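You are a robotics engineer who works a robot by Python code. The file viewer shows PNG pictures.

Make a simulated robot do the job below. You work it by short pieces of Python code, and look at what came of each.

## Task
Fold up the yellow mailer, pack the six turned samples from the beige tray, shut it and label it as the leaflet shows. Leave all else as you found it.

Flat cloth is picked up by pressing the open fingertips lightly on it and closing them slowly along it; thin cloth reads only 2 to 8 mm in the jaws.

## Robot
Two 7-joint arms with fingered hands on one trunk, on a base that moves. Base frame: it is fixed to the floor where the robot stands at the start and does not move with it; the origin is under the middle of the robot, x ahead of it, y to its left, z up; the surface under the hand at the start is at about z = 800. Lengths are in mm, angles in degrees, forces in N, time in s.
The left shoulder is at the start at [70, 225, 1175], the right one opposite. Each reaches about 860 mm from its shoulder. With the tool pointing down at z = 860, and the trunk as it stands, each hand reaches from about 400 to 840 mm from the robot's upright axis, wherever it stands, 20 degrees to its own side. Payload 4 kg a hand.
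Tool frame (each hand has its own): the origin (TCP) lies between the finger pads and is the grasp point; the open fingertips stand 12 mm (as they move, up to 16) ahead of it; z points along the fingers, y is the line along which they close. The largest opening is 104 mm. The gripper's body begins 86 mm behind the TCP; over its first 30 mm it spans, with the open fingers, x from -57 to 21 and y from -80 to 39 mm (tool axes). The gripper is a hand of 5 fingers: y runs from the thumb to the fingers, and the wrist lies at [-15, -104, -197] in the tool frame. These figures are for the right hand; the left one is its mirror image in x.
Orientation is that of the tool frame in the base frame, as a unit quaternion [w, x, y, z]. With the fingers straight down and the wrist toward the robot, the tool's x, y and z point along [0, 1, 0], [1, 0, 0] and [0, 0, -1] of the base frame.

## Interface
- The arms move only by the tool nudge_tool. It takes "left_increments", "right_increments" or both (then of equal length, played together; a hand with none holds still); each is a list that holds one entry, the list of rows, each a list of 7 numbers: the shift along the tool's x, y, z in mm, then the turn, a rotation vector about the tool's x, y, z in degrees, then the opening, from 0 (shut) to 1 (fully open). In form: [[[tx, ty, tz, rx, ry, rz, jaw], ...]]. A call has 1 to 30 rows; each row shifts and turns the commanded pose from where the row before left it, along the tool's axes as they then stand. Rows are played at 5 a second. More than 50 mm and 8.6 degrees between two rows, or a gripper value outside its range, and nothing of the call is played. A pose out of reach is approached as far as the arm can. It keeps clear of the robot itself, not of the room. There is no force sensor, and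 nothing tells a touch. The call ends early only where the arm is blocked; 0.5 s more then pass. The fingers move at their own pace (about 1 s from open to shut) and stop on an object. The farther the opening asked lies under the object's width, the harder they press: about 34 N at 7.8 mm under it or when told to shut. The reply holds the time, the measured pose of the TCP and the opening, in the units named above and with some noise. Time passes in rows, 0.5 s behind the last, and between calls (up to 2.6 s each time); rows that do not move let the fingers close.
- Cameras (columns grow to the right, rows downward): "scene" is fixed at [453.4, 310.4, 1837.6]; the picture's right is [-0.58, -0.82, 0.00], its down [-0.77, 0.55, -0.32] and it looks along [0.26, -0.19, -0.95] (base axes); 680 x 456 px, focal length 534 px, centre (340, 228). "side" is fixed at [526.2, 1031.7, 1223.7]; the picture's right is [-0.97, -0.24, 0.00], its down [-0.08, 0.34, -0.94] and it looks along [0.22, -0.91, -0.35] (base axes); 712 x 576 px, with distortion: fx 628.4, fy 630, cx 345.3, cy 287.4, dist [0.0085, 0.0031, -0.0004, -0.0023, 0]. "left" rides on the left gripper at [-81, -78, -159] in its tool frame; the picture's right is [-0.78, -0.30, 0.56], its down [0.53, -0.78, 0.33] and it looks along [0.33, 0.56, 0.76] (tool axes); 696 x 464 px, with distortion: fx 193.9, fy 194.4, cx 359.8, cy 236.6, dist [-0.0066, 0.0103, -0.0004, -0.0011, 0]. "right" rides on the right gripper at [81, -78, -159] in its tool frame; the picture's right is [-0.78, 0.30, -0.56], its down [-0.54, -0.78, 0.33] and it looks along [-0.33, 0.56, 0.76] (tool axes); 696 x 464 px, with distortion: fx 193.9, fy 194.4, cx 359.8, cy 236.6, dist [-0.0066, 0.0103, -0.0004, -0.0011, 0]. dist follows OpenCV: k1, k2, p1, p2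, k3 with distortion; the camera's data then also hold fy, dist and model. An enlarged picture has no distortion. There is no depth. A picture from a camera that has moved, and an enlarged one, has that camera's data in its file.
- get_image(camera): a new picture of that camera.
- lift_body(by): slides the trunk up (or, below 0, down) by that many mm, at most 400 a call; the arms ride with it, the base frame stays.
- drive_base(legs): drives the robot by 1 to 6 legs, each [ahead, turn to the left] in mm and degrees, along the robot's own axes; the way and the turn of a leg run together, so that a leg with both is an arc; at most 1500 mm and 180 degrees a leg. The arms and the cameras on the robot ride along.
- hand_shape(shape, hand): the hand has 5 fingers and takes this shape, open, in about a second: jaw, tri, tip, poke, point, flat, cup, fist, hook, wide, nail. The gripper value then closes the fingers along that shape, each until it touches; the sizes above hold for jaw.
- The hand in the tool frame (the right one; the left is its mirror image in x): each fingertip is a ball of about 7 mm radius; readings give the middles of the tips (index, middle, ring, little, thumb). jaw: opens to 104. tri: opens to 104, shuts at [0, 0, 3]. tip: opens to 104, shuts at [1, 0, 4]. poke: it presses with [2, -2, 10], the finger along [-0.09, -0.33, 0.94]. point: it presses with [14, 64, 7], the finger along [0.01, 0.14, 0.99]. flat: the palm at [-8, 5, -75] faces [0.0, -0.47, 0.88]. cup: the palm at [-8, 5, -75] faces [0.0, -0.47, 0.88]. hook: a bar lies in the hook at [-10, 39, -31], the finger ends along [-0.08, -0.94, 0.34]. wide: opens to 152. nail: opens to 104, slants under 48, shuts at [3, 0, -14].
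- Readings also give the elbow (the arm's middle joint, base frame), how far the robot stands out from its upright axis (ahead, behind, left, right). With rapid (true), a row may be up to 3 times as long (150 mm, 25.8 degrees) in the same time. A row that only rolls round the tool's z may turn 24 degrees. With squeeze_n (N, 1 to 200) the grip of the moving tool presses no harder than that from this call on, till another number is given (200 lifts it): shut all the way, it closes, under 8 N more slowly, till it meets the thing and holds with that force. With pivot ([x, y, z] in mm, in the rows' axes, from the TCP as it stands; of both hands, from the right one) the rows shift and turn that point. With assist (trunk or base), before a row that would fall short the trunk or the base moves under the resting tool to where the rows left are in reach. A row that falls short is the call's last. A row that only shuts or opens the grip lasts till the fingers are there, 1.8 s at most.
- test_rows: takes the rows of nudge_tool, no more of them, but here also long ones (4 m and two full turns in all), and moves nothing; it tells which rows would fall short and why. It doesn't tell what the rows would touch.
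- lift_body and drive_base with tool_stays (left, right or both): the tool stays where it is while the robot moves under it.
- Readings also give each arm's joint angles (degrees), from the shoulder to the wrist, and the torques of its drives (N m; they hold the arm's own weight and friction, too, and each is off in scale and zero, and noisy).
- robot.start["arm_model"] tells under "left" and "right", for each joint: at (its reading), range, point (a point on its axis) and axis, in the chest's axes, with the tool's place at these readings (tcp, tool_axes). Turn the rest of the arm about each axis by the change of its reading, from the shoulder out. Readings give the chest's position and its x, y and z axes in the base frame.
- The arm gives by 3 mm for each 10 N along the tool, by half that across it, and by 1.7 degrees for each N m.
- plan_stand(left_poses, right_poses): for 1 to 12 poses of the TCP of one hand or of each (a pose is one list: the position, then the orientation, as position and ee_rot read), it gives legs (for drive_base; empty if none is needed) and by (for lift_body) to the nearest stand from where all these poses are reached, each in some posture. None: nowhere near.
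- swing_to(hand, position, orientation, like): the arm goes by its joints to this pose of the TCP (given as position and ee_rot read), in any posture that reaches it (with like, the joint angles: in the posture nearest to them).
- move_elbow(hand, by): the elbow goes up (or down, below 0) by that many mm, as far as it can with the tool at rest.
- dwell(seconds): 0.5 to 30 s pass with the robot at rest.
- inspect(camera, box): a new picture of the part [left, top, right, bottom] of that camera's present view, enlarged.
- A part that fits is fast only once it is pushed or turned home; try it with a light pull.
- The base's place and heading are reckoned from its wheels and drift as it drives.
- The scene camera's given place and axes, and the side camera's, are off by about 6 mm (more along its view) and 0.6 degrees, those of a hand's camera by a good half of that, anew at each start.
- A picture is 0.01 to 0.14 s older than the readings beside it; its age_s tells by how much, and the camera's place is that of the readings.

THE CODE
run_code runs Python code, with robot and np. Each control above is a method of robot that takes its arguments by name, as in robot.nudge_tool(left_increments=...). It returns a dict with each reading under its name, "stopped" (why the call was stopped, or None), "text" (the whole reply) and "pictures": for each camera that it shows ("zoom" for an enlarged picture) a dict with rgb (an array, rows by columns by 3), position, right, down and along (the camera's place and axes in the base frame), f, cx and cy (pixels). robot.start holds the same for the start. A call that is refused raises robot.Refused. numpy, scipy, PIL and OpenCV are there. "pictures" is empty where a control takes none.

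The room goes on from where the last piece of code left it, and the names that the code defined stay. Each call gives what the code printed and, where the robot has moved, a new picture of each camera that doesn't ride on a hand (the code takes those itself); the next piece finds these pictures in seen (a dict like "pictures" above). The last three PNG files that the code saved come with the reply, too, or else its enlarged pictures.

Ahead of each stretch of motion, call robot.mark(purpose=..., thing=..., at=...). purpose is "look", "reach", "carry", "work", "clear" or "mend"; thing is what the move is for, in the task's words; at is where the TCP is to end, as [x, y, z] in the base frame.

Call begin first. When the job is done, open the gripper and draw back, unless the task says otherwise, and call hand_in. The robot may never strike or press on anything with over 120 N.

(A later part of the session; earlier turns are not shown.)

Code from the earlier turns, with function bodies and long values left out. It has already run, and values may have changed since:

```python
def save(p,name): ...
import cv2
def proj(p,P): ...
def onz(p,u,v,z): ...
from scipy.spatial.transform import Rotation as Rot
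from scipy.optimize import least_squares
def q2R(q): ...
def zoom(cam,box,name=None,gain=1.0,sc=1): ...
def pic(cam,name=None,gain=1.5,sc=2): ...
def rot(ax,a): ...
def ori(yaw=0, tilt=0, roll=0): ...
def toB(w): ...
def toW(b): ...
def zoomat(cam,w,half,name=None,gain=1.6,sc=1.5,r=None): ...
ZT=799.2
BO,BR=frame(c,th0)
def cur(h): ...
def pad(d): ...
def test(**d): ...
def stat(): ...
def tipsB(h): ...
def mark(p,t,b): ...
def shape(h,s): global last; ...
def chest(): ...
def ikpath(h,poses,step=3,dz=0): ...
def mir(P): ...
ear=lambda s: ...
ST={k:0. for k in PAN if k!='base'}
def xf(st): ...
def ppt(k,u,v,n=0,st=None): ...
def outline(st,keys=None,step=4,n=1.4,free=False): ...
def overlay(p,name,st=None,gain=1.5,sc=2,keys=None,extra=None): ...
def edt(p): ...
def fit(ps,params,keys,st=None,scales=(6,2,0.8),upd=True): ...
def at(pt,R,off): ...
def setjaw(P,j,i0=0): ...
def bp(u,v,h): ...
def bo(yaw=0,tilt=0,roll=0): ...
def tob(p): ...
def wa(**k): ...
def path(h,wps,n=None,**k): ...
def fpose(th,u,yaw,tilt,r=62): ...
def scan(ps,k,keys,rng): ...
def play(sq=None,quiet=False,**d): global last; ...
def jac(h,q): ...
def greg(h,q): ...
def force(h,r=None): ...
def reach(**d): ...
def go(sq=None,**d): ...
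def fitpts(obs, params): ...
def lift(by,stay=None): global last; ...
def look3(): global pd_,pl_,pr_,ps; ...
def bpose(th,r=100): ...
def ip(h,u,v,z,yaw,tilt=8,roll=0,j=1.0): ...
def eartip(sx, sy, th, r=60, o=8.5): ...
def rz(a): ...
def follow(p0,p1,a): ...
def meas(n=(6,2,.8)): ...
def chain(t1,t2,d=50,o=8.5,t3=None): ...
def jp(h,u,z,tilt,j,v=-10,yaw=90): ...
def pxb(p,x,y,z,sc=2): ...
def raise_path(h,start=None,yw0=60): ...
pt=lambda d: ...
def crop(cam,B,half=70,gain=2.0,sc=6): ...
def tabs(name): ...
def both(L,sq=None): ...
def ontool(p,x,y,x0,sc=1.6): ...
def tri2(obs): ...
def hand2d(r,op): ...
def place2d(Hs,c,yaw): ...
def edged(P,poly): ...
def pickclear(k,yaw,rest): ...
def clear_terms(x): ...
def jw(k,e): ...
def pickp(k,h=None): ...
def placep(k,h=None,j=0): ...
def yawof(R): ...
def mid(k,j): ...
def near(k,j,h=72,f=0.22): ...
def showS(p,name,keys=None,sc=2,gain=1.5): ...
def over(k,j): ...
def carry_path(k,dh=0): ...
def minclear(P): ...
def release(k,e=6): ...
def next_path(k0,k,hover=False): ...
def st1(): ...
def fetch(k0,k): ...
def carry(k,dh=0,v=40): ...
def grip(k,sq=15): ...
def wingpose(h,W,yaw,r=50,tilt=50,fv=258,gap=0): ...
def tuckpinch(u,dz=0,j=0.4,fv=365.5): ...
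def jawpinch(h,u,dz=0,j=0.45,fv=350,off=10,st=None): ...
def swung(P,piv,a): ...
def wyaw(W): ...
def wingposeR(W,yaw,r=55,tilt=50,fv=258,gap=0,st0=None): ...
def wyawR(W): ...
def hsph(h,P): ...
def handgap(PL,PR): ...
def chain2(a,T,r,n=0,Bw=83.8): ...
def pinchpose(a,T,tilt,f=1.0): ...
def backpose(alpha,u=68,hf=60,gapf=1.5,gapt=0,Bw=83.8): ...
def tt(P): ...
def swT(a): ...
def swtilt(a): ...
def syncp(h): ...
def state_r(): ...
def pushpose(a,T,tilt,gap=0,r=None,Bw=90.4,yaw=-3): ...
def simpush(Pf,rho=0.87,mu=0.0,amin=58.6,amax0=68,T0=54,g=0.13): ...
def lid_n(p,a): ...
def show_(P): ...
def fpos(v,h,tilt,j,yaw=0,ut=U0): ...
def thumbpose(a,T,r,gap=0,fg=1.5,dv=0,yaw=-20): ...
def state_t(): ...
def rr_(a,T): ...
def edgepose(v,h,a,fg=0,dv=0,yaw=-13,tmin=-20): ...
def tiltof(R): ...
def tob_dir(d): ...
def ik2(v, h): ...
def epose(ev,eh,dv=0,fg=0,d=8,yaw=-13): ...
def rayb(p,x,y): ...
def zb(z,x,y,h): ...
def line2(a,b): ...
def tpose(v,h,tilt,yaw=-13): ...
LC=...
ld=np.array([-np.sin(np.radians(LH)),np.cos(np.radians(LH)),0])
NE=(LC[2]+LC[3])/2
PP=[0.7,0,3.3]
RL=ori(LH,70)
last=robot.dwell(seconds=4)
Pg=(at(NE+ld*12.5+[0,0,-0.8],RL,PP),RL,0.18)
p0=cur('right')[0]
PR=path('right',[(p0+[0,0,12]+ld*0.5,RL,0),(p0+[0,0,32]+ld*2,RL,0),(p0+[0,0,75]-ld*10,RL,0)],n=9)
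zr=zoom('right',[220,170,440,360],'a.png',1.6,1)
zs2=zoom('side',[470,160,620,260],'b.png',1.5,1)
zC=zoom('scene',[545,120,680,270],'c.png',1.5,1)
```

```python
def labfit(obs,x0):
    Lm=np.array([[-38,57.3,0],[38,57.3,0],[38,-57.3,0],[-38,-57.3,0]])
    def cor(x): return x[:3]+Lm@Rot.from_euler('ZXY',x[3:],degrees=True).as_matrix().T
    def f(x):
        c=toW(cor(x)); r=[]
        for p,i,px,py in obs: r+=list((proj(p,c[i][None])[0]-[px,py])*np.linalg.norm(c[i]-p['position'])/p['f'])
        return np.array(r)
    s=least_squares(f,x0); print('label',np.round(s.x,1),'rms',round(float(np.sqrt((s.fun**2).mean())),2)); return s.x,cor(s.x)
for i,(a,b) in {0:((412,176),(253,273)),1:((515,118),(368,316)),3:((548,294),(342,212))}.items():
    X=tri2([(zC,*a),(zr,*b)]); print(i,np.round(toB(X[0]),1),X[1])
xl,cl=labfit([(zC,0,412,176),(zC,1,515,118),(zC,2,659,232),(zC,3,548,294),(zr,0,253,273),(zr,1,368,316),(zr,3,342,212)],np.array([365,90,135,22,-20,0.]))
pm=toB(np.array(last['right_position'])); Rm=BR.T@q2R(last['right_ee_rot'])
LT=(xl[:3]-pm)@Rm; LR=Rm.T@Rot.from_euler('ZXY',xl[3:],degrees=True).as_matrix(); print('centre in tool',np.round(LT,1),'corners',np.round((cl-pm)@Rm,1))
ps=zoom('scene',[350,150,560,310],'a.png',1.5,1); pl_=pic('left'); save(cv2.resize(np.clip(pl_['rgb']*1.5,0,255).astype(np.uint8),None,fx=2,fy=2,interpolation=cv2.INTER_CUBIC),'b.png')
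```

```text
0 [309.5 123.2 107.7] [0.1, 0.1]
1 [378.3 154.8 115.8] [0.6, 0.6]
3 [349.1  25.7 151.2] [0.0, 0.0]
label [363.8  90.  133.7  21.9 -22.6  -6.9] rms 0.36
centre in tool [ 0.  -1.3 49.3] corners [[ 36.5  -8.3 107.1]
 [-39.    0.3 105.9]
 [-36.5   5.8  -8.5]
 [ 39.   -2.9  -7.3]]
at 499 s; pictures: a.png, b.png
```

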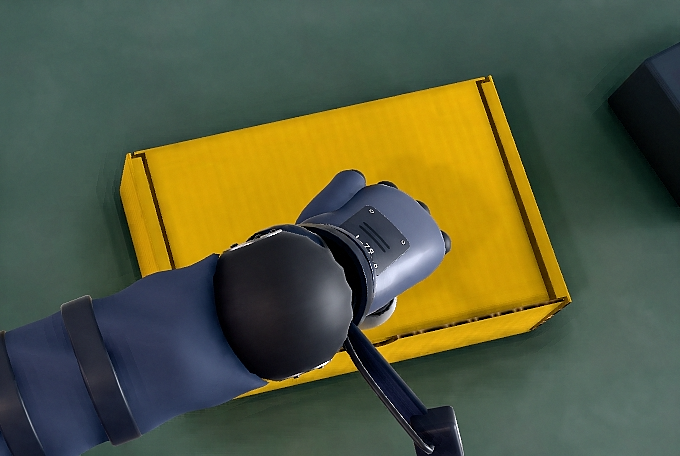

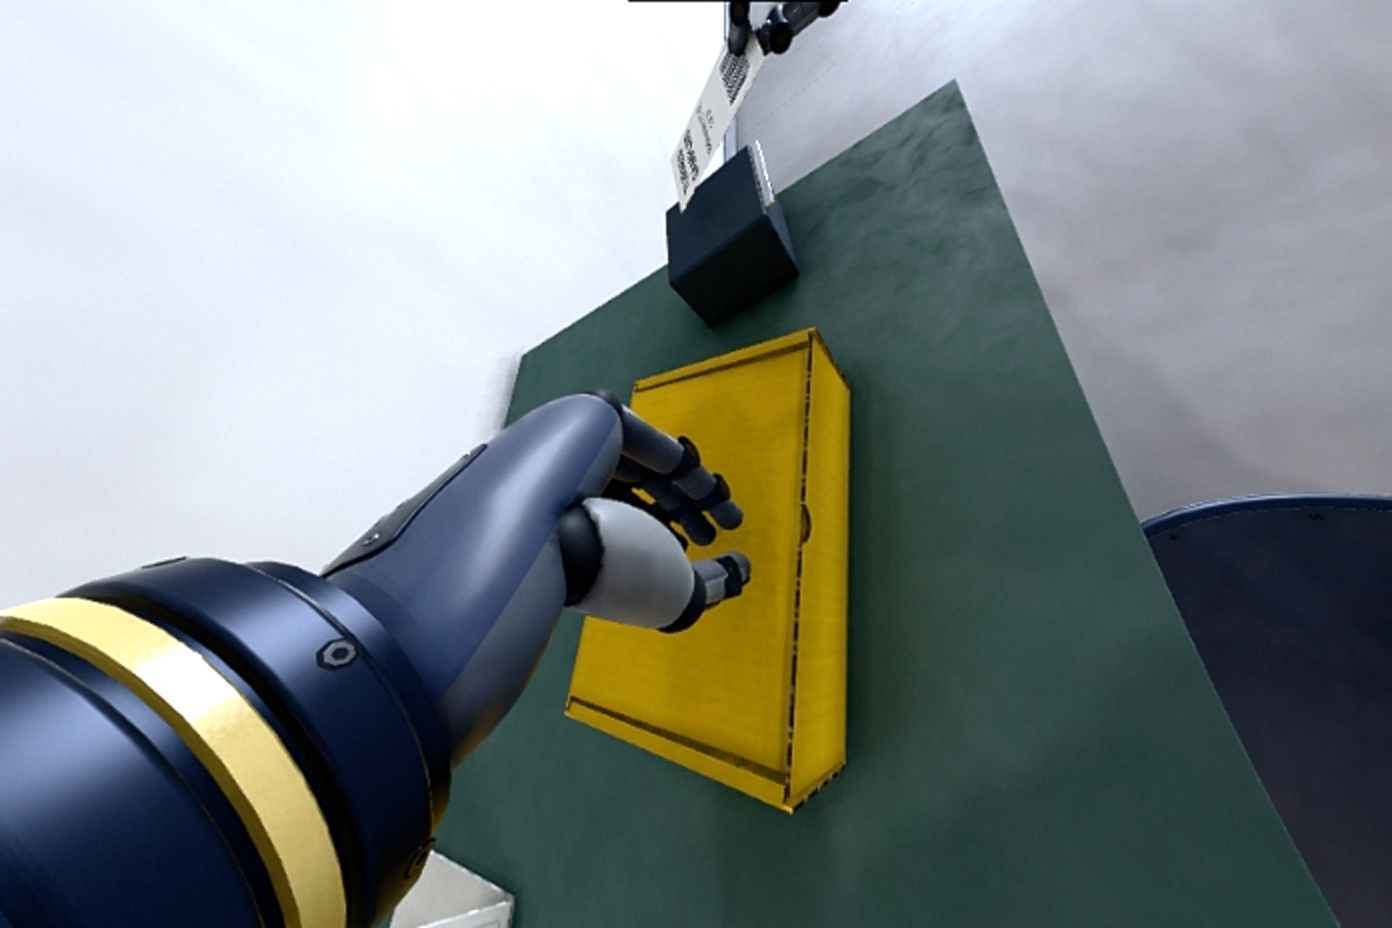

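```python
cs={'RL':((126,154),(565,714)),'RR':((492,76),(634,382)),'FR':((572,301),(814,327))}
Q={}
for k_,(a,b) in cs.items():
    X=tri2([(ps,*a),(pl_,b[0]/2,b[1]/2)]); Q[k_]=toB(onz(ps,*a,ZT+80)); print(k_,np.round(tob(toB(X[0])),1),X[1],'scene only',np.round(tob(Q[k_]),1))
ctr=(Q['RL']+Q['FR'])/2; e1=Q['RR']-Q['RL']; e2=Q['RR']-Q['FR']
yw=(np.degrees(np.arctan2(e1[1],e1[0]))*2+np.degrees(np.arctan2(-e2[0],e2[1])))/3; print(np.round(ctr,1),round(yw,2),np.linalg.norm(e1),np.linalg.norm(e2))
ST.update(du=float(ctr[0]),dv=float(ctr[1]),yaw=float(yw),B=90,L=91,T=88)
def labpose(fe,slope=19.5,dyaw=0):
    Rl=rot([0,0,1],ST['yaw']+dyaw)@rot([1,0,0],-slope); c=bp(*fe)-Rl@np.array([0,57.3,0]); R=Rl@LR.T
    return (c-R@LT,R,0.0)
Ph=labpose((20.5,57.5,90)); pc,Rc,_=cur('right')
PR=path('right',[((pc+Ph[0])/2*[1,1,0]+[0,-8,152],ori(16,71.5),0.0),Ph],v=34)
RLp=bo(-80,0)
PL=path('left',[(bp(-48,52,128),RLp,0.1)],n=6)
print(len(PR),handgap(PL,PR)); ikpath('right',PR,step=3); ikpath('left',PL,step=3)
Pd=labpose((20.5,57.5,80.5)); Lpin=(bp(21,51,90),RLp,0.1); print('final gap',handgap([Lpin],[Pd]),reach(left=PL+[Lpin],right=PR+[Pd]),np.round(tob(Pd[0]),1))
```

```text
RL [-129.    81.9   76.8] [0.5, 0.5] scene only [-130.    80.4   80. ]
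RR [131.2  75.5  81.8] [0.6, 0.6] scene only [131.4  76.3  80. ]
FR [128.4 -90.5  81.6] [1.0, 1.0] scene only [128.7 -89.3  80. ]
[44.2 46.5 80. ] 8.82 261.44136906823223 165.6663942010823
11 [288, 263, 240, 221, 205, 186, 160, 137, 116, 100, 92]
0 [-37  45  13 106  27  36  19] 0.0 elb [ 502. -445.  223.]
3 [-35  34   3 118  37  27  -7] 0.0 elb [ 456. -465.  184.]
6 [-30  20 -10 122  43  24 -31] 0.0 elb [ 377. -476.  138.]
9 [-25   4 -22 114  40  31 -43] 0.0 elb [ 285. -476.  113.]
10 [-25   2 -23 111  38  33 -44] 0.0 elb [ 270. -474.  111.]
0 [ 61  25 -75 111  54 -66  20] 0.0 elb [-351. -165.  274.]
3 [ 63  23 -71  94  72 -62 -10] 0.0 elb [-346. -156.  284.]
5 [ 65  21 -69  84  80 -64 -25] 0.0 elb [-335. -146.  292.]
final gap [60] True [ 21.5 -43.4 115. ]
at 499 s; pictures: scene, side
```

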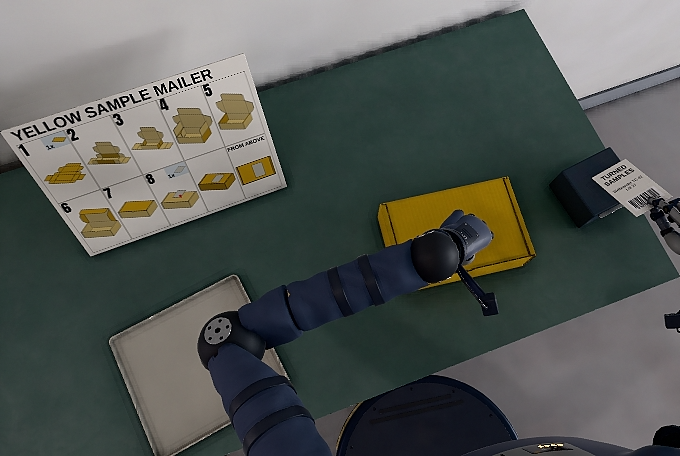

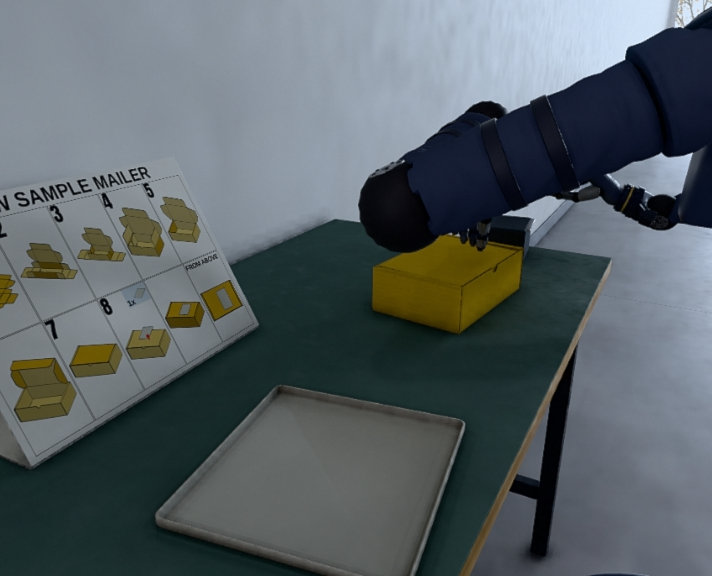

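```python
mark('carry','label',Ph[0])
go(left=PL,right=PR)
ps=zoom('scene',[350,150,560,310],'a.png',1.5,1); zl=zoom('left',[330,120,560,340],'b.png',1.4,1); zr=zoom('right',[220,170,440,360],'c.png',1.6,1)
```

```text
t 501.9 chest z 1217.8
left [-10.8  92.1 130.6] err [0.4 1.5 2.6] rot [-0.3 -0.3  0.1] w 9.6 q [ 67  22 -72  84  83 -62 -25] elb [-338. -144.  304.]
   tips [[-5.7, 11.9, 3.7], [11.2, 13.1, 3.4], [27.0, 13.2, 1.1], [42.8, 14.7, -11.4], [0.3, -12.9, 2.6]]
right [ 73.6   4.7 128.3] err [ 1.5 -2.2  3.8] rot [ 0.2  0.1 -0.1] w 6.2 q [-28  -6 -17 112  19  28 -28] elb [ 228. -498.  123.]
   tips [[2.3, 5.6, 3.1], [-8.3, -1.5, -58.4], [-25.3, -3.3, -64.9], [-37.0, -6.4, -69.8], [0.7, -4.8, 1.0]]
at 502 s; pictures: scene, side, a.png, b.png, c.png
```

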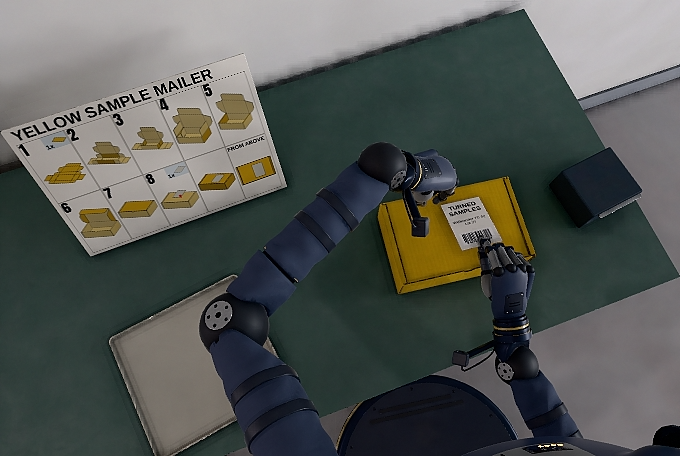

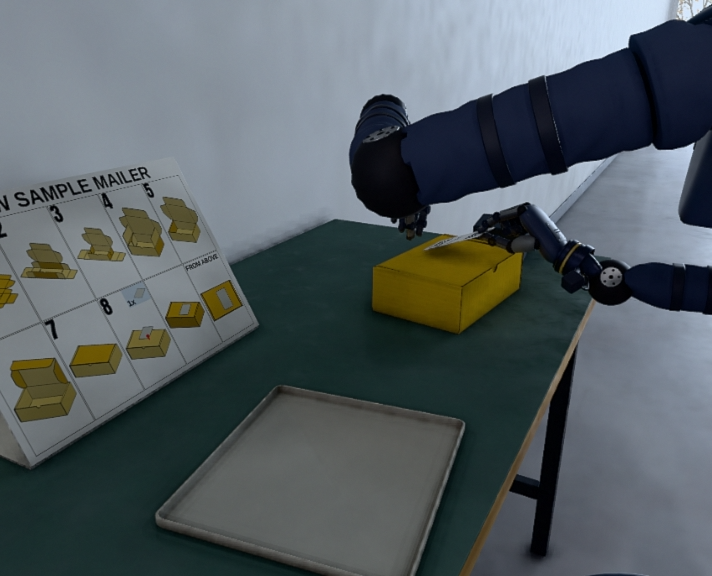

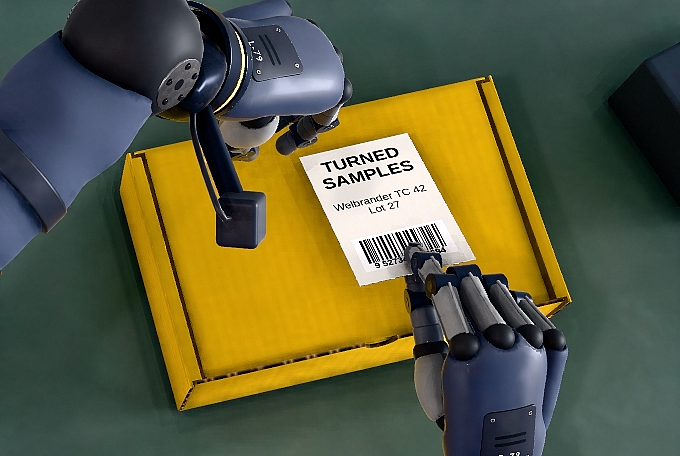

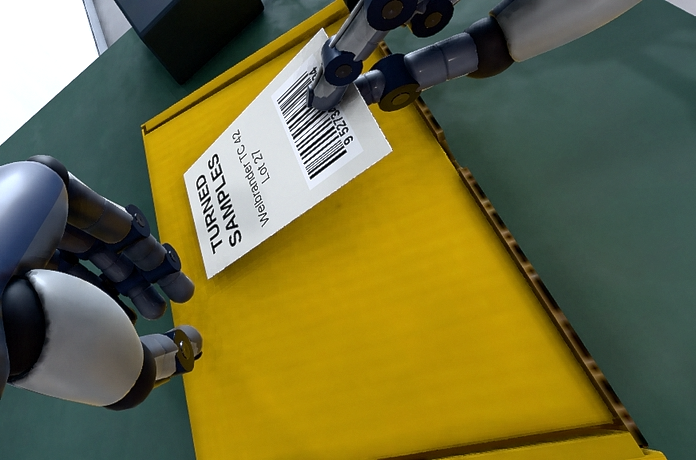

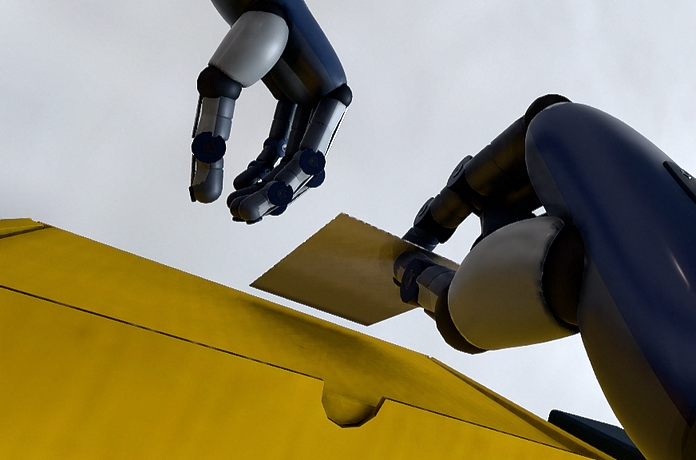

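```python
obs=[(ps,0,299.5,157.5),(ps,1,407.5,133),(ps,2,475.5,258),(ps,3,360.5,286.5),(zl,0,208,278.5),(zl,1,183.5,174),(zl,2,323,28),(zl,3,392,151),(zr,0,250,285),(zr,1,367,326),(zr,3,342,212)]
xl,cl=labfit(obs,np.r_[bp(20,3,110),9,-22,0]); print(np.round(tob(cl),1),'dyaw',round(xl[3]-ST['yaw'],1))
x2,c2=labfit(obs[:8],xl); print(np.round(tob(c2),1))
print('box by left cam: RR',zb(zl,141,126,80),'notch',zb(zl,459,167,80),'FL',zb(zl,667,459,80), 'rear edge',zb(zl,190,420,80.5))
```

```text
label [ 64.9  48.1 109.8   8.9 -22.9  -1. ] rms 0.94
[[-17.3  50.8  86.9]
 [ 58.7  51.4  88.1]
 [ 58.7 -54.2 132.7]
 [-17.3 -54.7 131.5]] dyaw 0.0
label [ 63.9  47.5 112.1   8.7 -23.2  -0.9] rms 0.87
[[-18.2  50.5  88.9]
 [ 57.8  50.8  90.1]
 [ 57.5 -54.6 135.2]
 [-18.5 -54.8 134.1]]
box by left cam: RR [132.1  81.6  80. ] notch [ -8.  -81.3  80. ] FL [-127.8  -85.6   80. ] rear edge [-85.8  80.8  80.5]
at 502 s; pictures: none, as the robot has not moved
```

```python
syncp('right'); syncp('left')
pc,Rc,_=cur('right'); dB=lambda *d: rot([0,0,1],ST['yaw'])@np.array(d,float)
PR=path('right',[(pc+dB(0.3,4.8,-6),Rc,0.0),(pc+dB(0.3,4.8,-13),Rc,0.0)],n=4)
PL=path('left',[(bp(0,52,120),RLp,0.1),(bp(21,51.5,106),RLp,0.1)],n=5); PL+=path('left',[(bp(21,51.3,88.5),RLp,0.1)],n=4,start=PL[-1])
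print(handgap(PL,PR))
mark('carry','label',PR[-1][0])
go(left=PL,right=PR); print(force('left'),force('right'),np.round(tob(tipsB('left')),1))
ps=zoom('scene',[350,150,560,310],'a.png',1.5,1); zl=zoom('left',[330,160,560,400],'b.png',1.4,1); zr=zoom('right',[220,170,440,360],'c.png',1.6,1)
```

```text
[88, 76, 70, 66, 65, 64, 62, 59, 58]
t 504.1 chest z 1217.8
left [ 58.7 100.6  97.7] err [1.6 0.2 9.2] rot [ 0.2 -0.7  0. ] w 11.2 q [ 66  11 -75  74  78 -57 -24] elb [-277. -127.  290.]
   tips [[-6.5, 10.1, 3.0], [11.0, 12.2, 4.9], [27.0, 13.2, 1.1], [42.8, 14.7, -11.4], [0.2, -12.8, 3.4]]
right [ 73.6   7.6 113.8] err [ 0.4 -2.  -1.5] rot [0.3 0.1 0.1] w 6.2 q [-26  -2 -19 109  27  32 -33] elb [ 246. -482.  114.]
   tips [[1.9, 4.2, 2.3], [-8.3, -1.5, -58.4], [-25.3, -3.3, -64.9], [-37.0, -6.4, -69.8], [1.4, -5.2, 1.4]]
[  0.   -1.6 -16.4] [-2.  -3.   1.9] [[ 33.7  46.6  94.8]
 [ 32.7  64.2  92.9]
 [ 30.9  80.1  96.7]
 [ 29.5  95.9 109.3]
 [ 10.   49.2  94.1]]
at 504 s; pictures: scene, side, a.png, b.png, c.png
```

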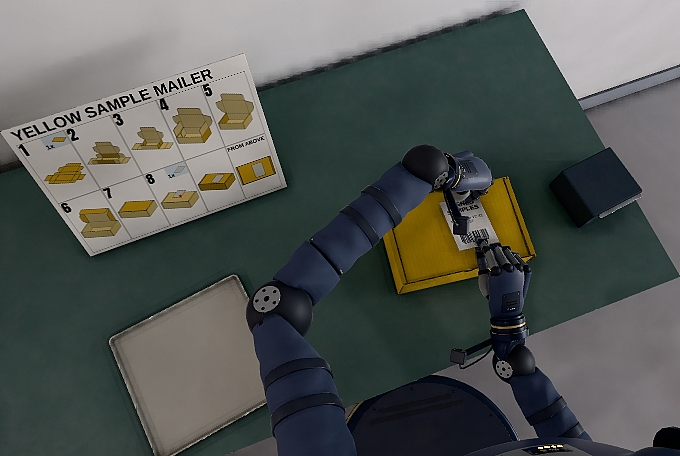

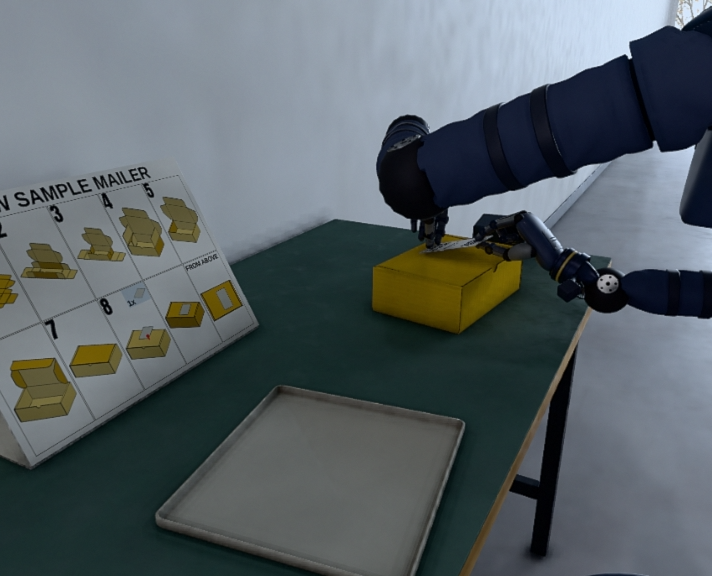

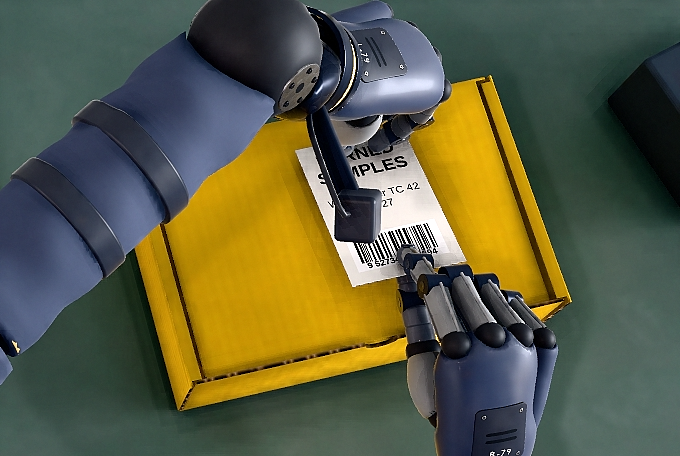

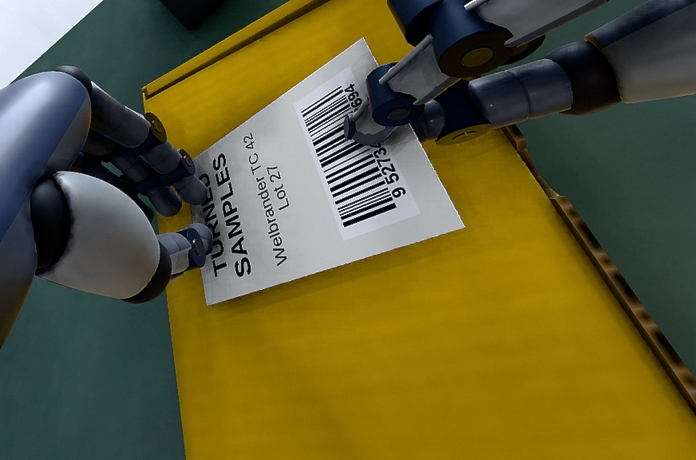

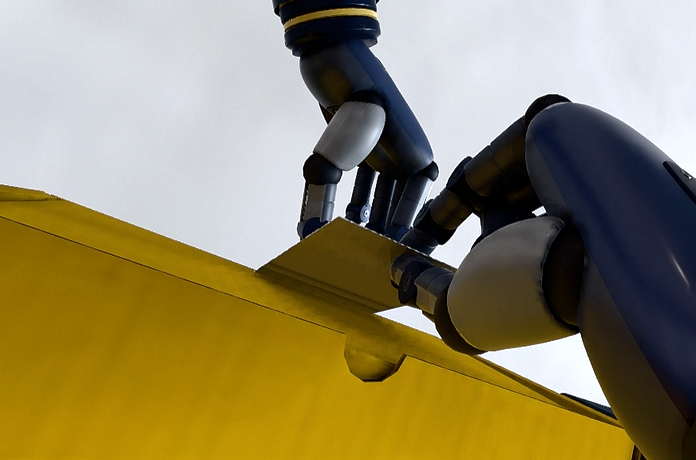

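```python
obs=[(ps,0,294.5,151),(ps,2,467.5,259),(ps,3,352.5,287),(zl,0,208,306),(zl,2,362,37),(zl,3,465,228),(zr,0,256,272),(zr,1,374,313),(zr,3,337,217)]
xl,cl=labfit(obs,xl); cb=tob(cl); print(np.round(cb,1),'dyaw',round(xl[3]-ST['yaw'],1)); fe=cb[:2].mean(0)
if abs(fe[0]-20.5)<4 and abs(fe[1]-57.5)<4:
    pc,Rc,_=cur('right')
    PR=[(pc,Rc,0.11),(pc,Rc,0.11)]; PR+=path('right',[(pc+dB(0,-30,0),Rc,0.12),(pc+dB(35,-75,22),Rc,0.2)],n=7,start=PR[-1])
    mark('clear','label',PR[-1][0])
    go(right=PR); print(force('left'),force('right'),np.round(tob(tipsB('left')),1))
    ps=zoom('scene',[350,150,560,310],'a.png',1.5,1); zl=zoom('left',[330,160,560,400],'b.png',1.4,1); zr=zoom('right',[220,170,440,360],'c.png',1.6,1)
```

```text
label [ 64.3  53.8  97.5   8.4 -18.   -1.8] rms 0.99
[[-16.6  58.5  78.6]
 [ 59.4  58.7  80.9]
 [ 58.5 -50.3 116.4]
 [-17.4 -50.4 114.1]] dyaw -0.5
t 507.5 chest z 1217.8
left [57.  99.1 92.6] err [-0.1 -1.4  4.1] rot [-0.2 -0.2  0.1] w 9.5 q [ 65  11 -75  74  78 -58 -24] elb [-280. -124.  286.]
   tips [[-6.1, 12.5, 3.9], [11.0, 12.2, 4.9], [27.0, 13.2, 1.1], [42.8, 14.7, -11.4], [-0.4, -13.5, 1.5]]
right [118.2 -56.7 134.9] err [-1.1  2.5 -2.4] rot [0.3 0.1 0.1] w 22.3 q [-39   5 -19 120  29  35 -33] elb [ 302. -541.  149.]
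   tips [[0.2, 16.9, 4.0], [-7.6, -3.7, -47.4], [-24.3, -6.4, -56.1], [-36.0, -7.1, -61.9], [0.4, -18.6, 3.2]]
[  1.6   1.8 -10.1] [-1.  -3.1 -1.2] [[ 34.1  46.2  88.8]
 [ 30.8  62.9  87.7]
 [ 29.   78.9  91.4]
 [ 27.6  94.7 103.9]
 [  7.5  47.2  91.1]]
at 508 s; pictures: scene, side, a.png, b.png, c.png
```

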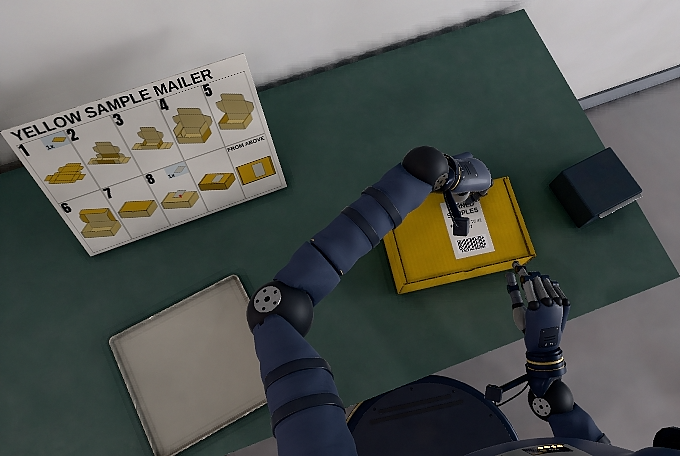

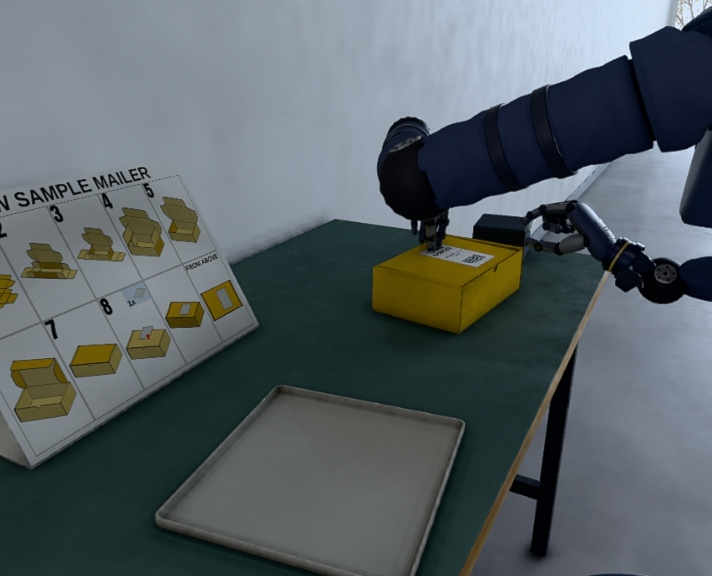

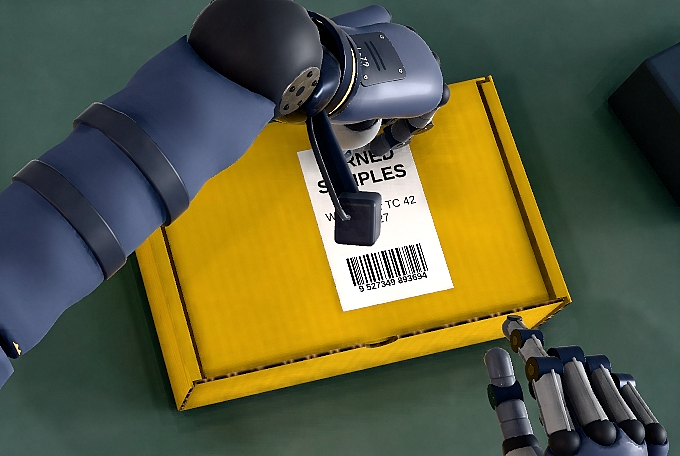

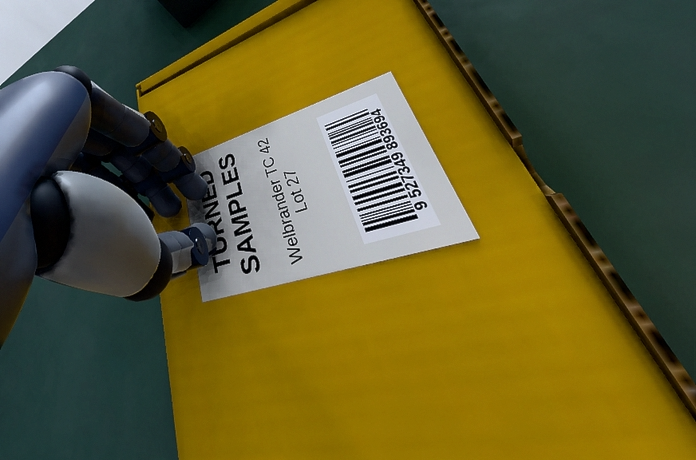

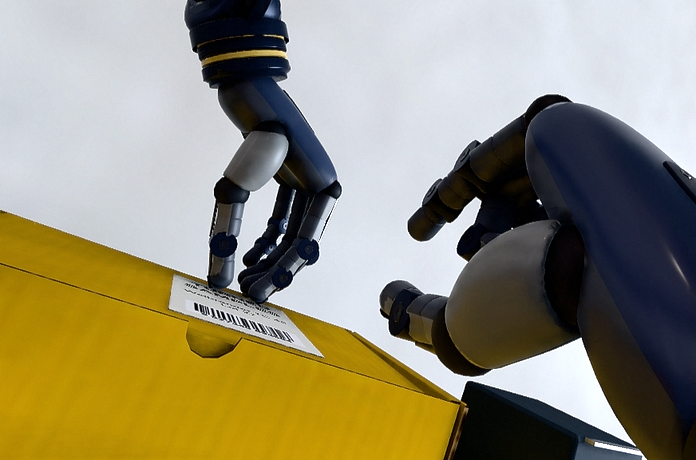

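```python
q=np.array([zb(ps,297,151,80.5),zb(ps,453.5,287.5,79),zb(ps,342.5,311,79)]); print(q,'centre',(q[0]+q[1])/2,'yaw',np.degrees(np.arctan2(-(q[0]-q[2])[0],(q[0]-q[2])[1])),np.degrees(np.arctan2((q[1]-q[2])[1],(q[1]-q[2])[0])))
print('box',zb(ps,492,76,80),zb(ps,572,301,80),zb(ps,193,383,80))
q=np.array([zb(zl,202,302,80.5),zb(zl,391,71,79),zb(zl,479,239,79)]); print(q,'centre',(q[0]+q[1])/2,'yaw',np.degrees(np.arctan2(-(q[0]-q[2])[0],(q[0]-q[2])[1])))
print('left cam box',zb(zl,135,85,80),zb(zl,420,0,80),zb(zl,695,385,80))
```

```text
[[-16.7  59.   80.5]
 [ 57.7 -56.5  79. ]
 [-18.6 -55.7  79. ]] centre [20.5   1.25 79.75] yaw -0.9490150440898105 -0.6007201056072539
box [130.8  82.9  80. ] [130.7 -82.8  80. ] [-127.2  -80.8   80. ]
[[-16.1  56.3  80.5]
 [ 58.4 -58.5  79. ]
 [-17.5 -57.2  79. ]] centre [21.15 -1.1  79.75] yaw -0.7066962429038376
left cam box [131.6  81.9  80. ] [ 85.4 -81.8  80. ] [-63.3 -83.7  80. ]
at 508 s; pictures: none, as the robot has not moved
```

```python
pl,Rl,_=cur('left'); Rq=bo(-72,0)
PL=path('left',[(bp(21,48,104),RLp,0.1),(bp(21,4,103),Rq,0.1)],n=4)
PL+=path('left',[(bp(21,0,78),Rq,0.1)],n=4,start=PL[-1]); PL+=[PL[-1]]*4
PL+=path('left',[(bp(21,-2,102),Rq,0.1),(bp(21,-38,101),Rq,0.1)],n=5,start=PL[-1])
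PL+=path('left',[(bp(21,-41,76.5),Rq,0.1)],n=4,start=PL[-1]); PL+=[PL[-1]]*4
pc,Rc,_=cur('right')
PR=path('right',[(bp(190,-175,190),bo(12,66),1.0)],n=7)
print(len(PL),handgap(PL,PR)); ikpath('right',PR,step=3)
mark('work','label',PL[-1][0])
go(left=PL,right=PR,sq=200); print(force('left'),np.round(tob(tipsB('left')),1))
ps=zoom('scene',[350,150,560,310],'a.png',1.5,1); zl=zoom('left',[260,160,520,400],'b.png',1.4,1)
```

```text
25 [134, 143, 144, 153, 169, 185, 193, 192, 192, 192, 192, 192, 194, 197, 195, 184, 177, 176, 176, 175, 175, 175, 175, 175, 175]
0 [-41   8 -18 124  31  33 -33] 0.0 elb [ 316. -548.  157.]
3 [-51  21  -4 134  33  28 -21] 0.0 elb [ 400. -566.  210.]
6 [-64  31  13 138  30  29  -3] 0.0 elb [ 456. -575.  277.]
t 513.8 chest z 1218.1
left [72.1  7.1 88.9] err [ 0.9 -2.1 12.4] rot [ 0.3  0.2 -0.3] w 9.4 q [ 62  18 -81  99  59 -58   8] elb [-312. -146.  272.]
   tips [[-6.1, 9.4, 2.9], [11.1, 9.6, 2.9], [27.0, 13.2, 1.1], [42.8, 14.7, -11.4], [3.0, -12.4, 2.1]]
right [258.4 -93.9 185.8] err [-0.4  3.4 -4.2] rot [0.2 0.3 0.3] w 104.0 q [-64  37  10 136  40  33 -13] elb [ 483. -550.  286.]
   tips [[-0.6, 58.8, 1.6], [-7.6, -3.7, -47.4], [-24.3, -6.4, -56.1], [-36.0, -7.1, -61.9], [0.5, -59.6, 2.0]]
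[  5.    1.2 -24.6] [[ 32.3 -46.2  86. ]
 [ 27.3 -29.7  86.1]
 [ 25.9 -13.5  88. ]
 [ 22.5   1.9 100.6]
 [  8.8 -44.2  86.8]]
at 514 s; pictures: scene, side, a.png, b.png
```

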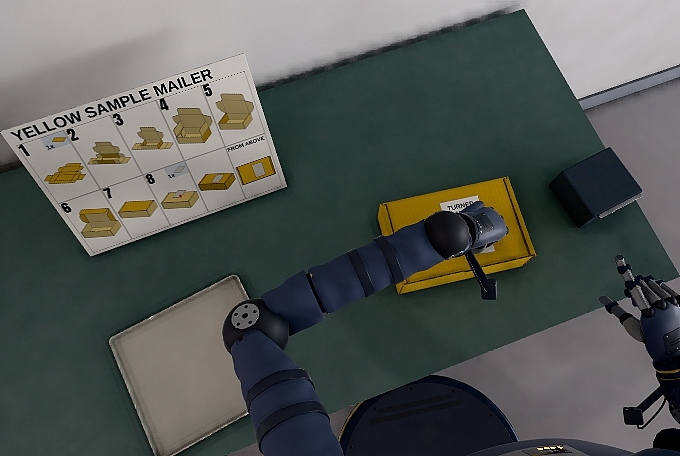

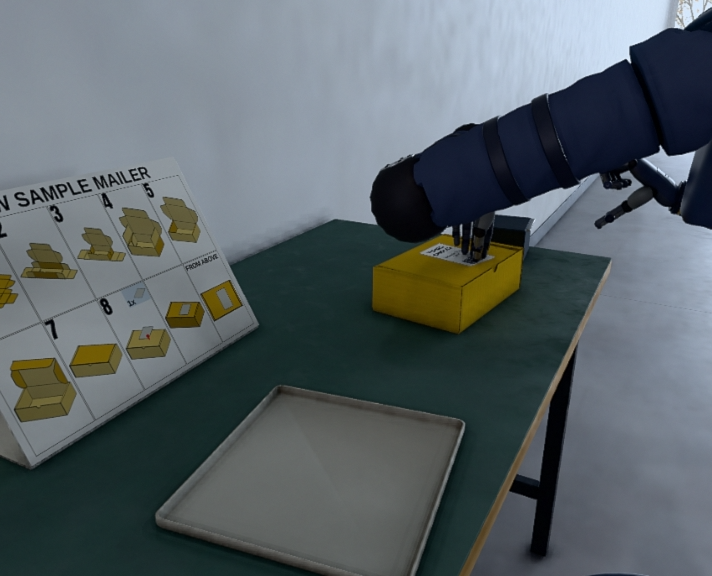

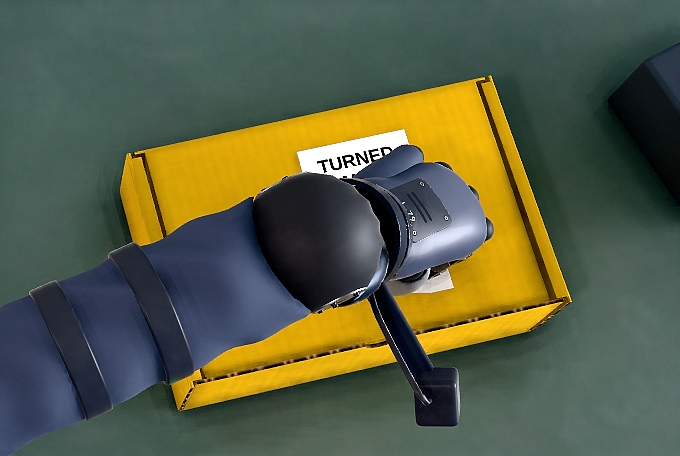

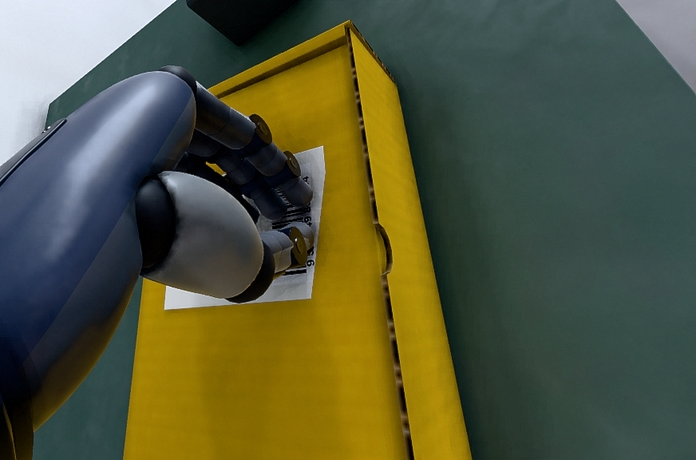

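```python
PL=path('left',[(bp(21,-41,112),Rq,0.1)],n=3); PL+=path('left',[(bp(-50,-55,180),bo(-66,4),0.5),(bp(-200,-80,215),bo(-58,10),1.0)],v=40,start=PL[-1])
ikpath('left',PL,step=4)
mark('clear','mailer',PL[-1][0])
go(left=PL)
ps=zoom('scene',[350,150,560,310],'a.png',1.5,1); zs=zoom('side',[365,225,535,340],'b.png',1.8,1); pl_=pic('left'); zl=zoomat('left',toW(bp(0,0,60)),190,'c.png',1.4,1)
```

```text
0 [ 62  18 -81  98  59 -57   8] 0.0 elb [-313. -150.  271.]
4 [ 67  25 -77 110  62 -61  15] 0.0 elb [-356. -156.  305.]
8 [ 66  52 -70 130  68 -57  17] 0.0 elb [-469. -256.  339.]
10 [ 64  66 -67 134  74 -50  11] 0.0 elb [-504. -324.  359.]
t 516.5 chest z 1218.0
left [-142.6  -65.8  215.8] err [-1.4 -2.6  0.8] rot [ 0.   0.4 -0. ] w 95.6 q [ 60  66 -63 135  73 -52  11] elb [-503. -328.  349.]
   tips [[-5.9, 57.7, 2.7], [10.3, 57.3, 4.6], [27.3, 58.1, 1.1], [43.0, 53.8, -17.9], [0.3, -58.2, 2.4]]
right [260.5 -91.4 184.4] err [ 1.7  5.9 -5.6] rot [0.1 0.4 0.3] w 104.0 q [-64  37  11 136  40  33 -13] elb [ 481. -551.  289.]
   tips [[-0.6, 58.8, 1.6], [-7.6, -3.7, -47.4], [-24.3, -6.4, -56.1], [-36.0, -7.1, -61.9], [0.5, -59.6, 2.0]]
at 518 s; pictures: scene, side, a.png, b.png, c.png
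```

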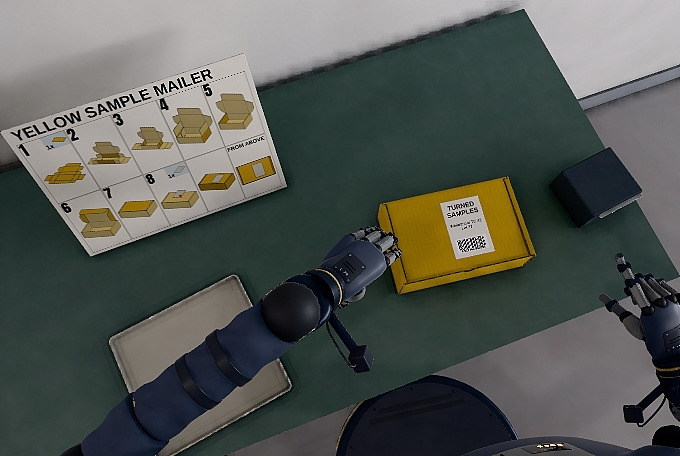

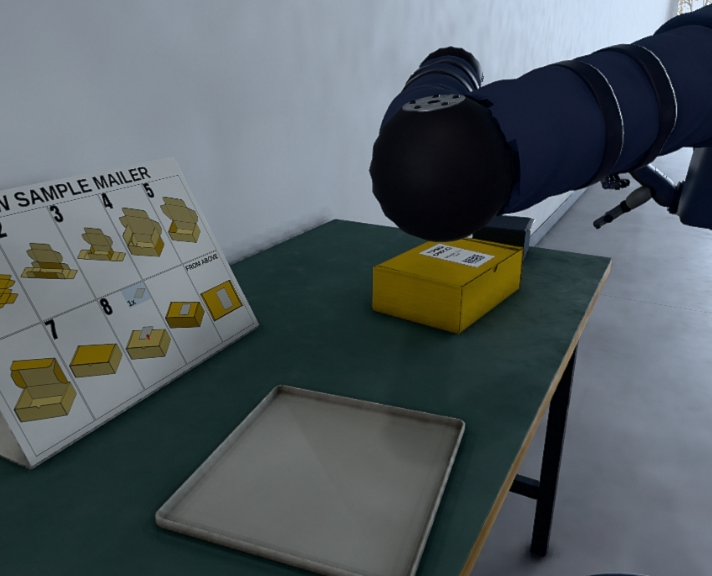

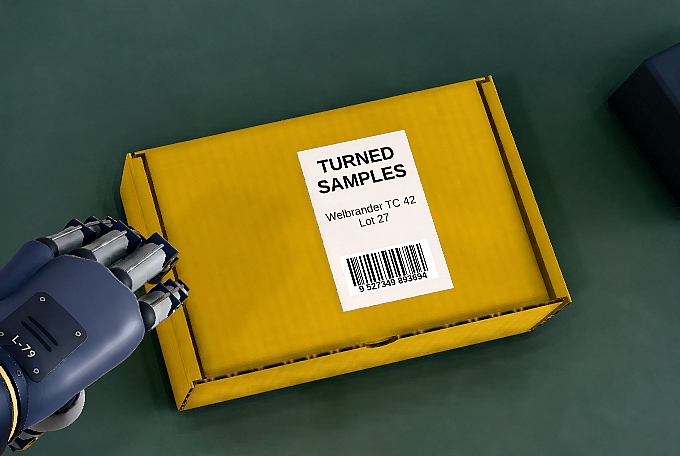

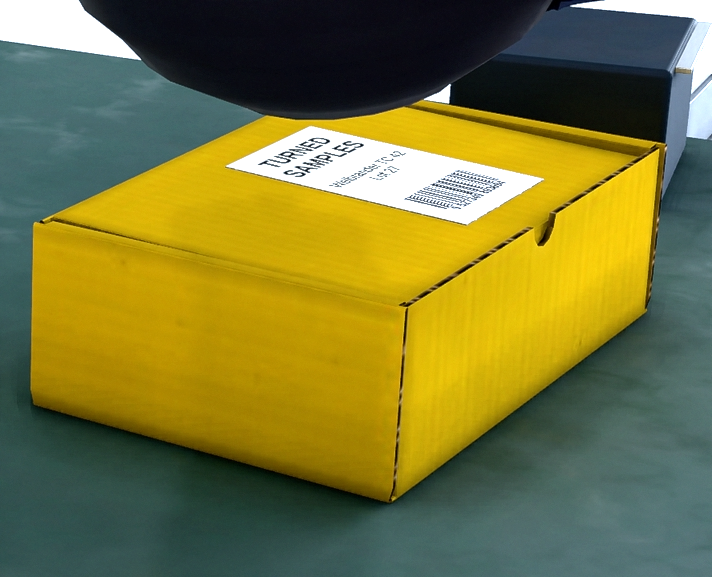

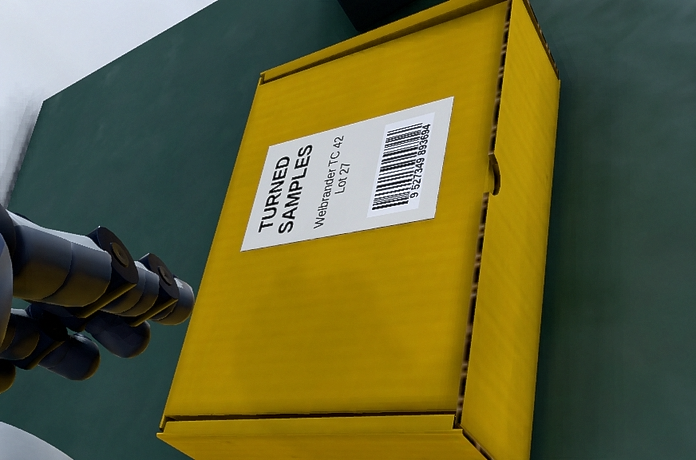

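```python
a=robot.start['pictures']['scene']['rgb']; b=pic('scene')['rgb']
save(np.clip(np.vstack([a,b])*1.4,0,255).astype(np.uint8),'a.png'); save(np.clip((a.astype(float)+b)*0.75,0,255).astype(np.uint8),'b.png')
print(force('left'),force('right'))
```

```text
[-5.2 -4.   6.4] [ 0.4 -3.9 -1.8]
at 520 s; pictures: a.png, b.png
```

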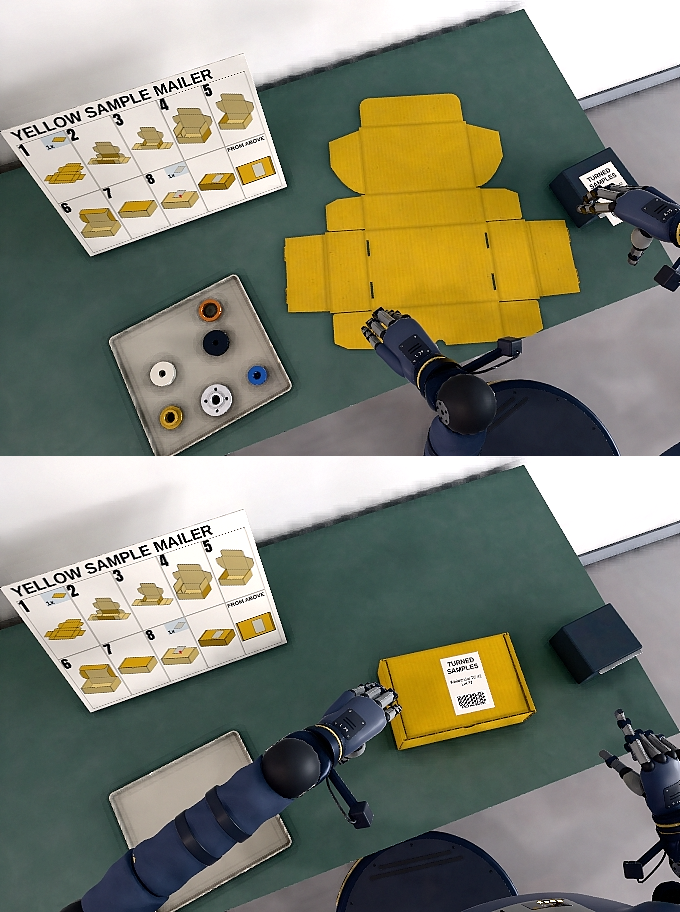

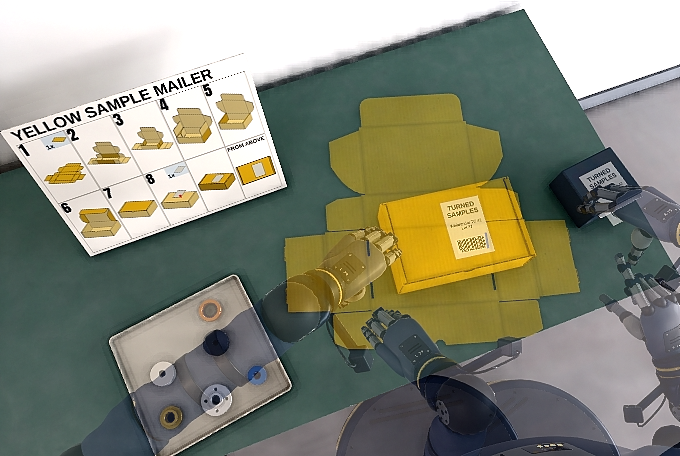

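Request:
hand_in()

```text
Handed in.
```

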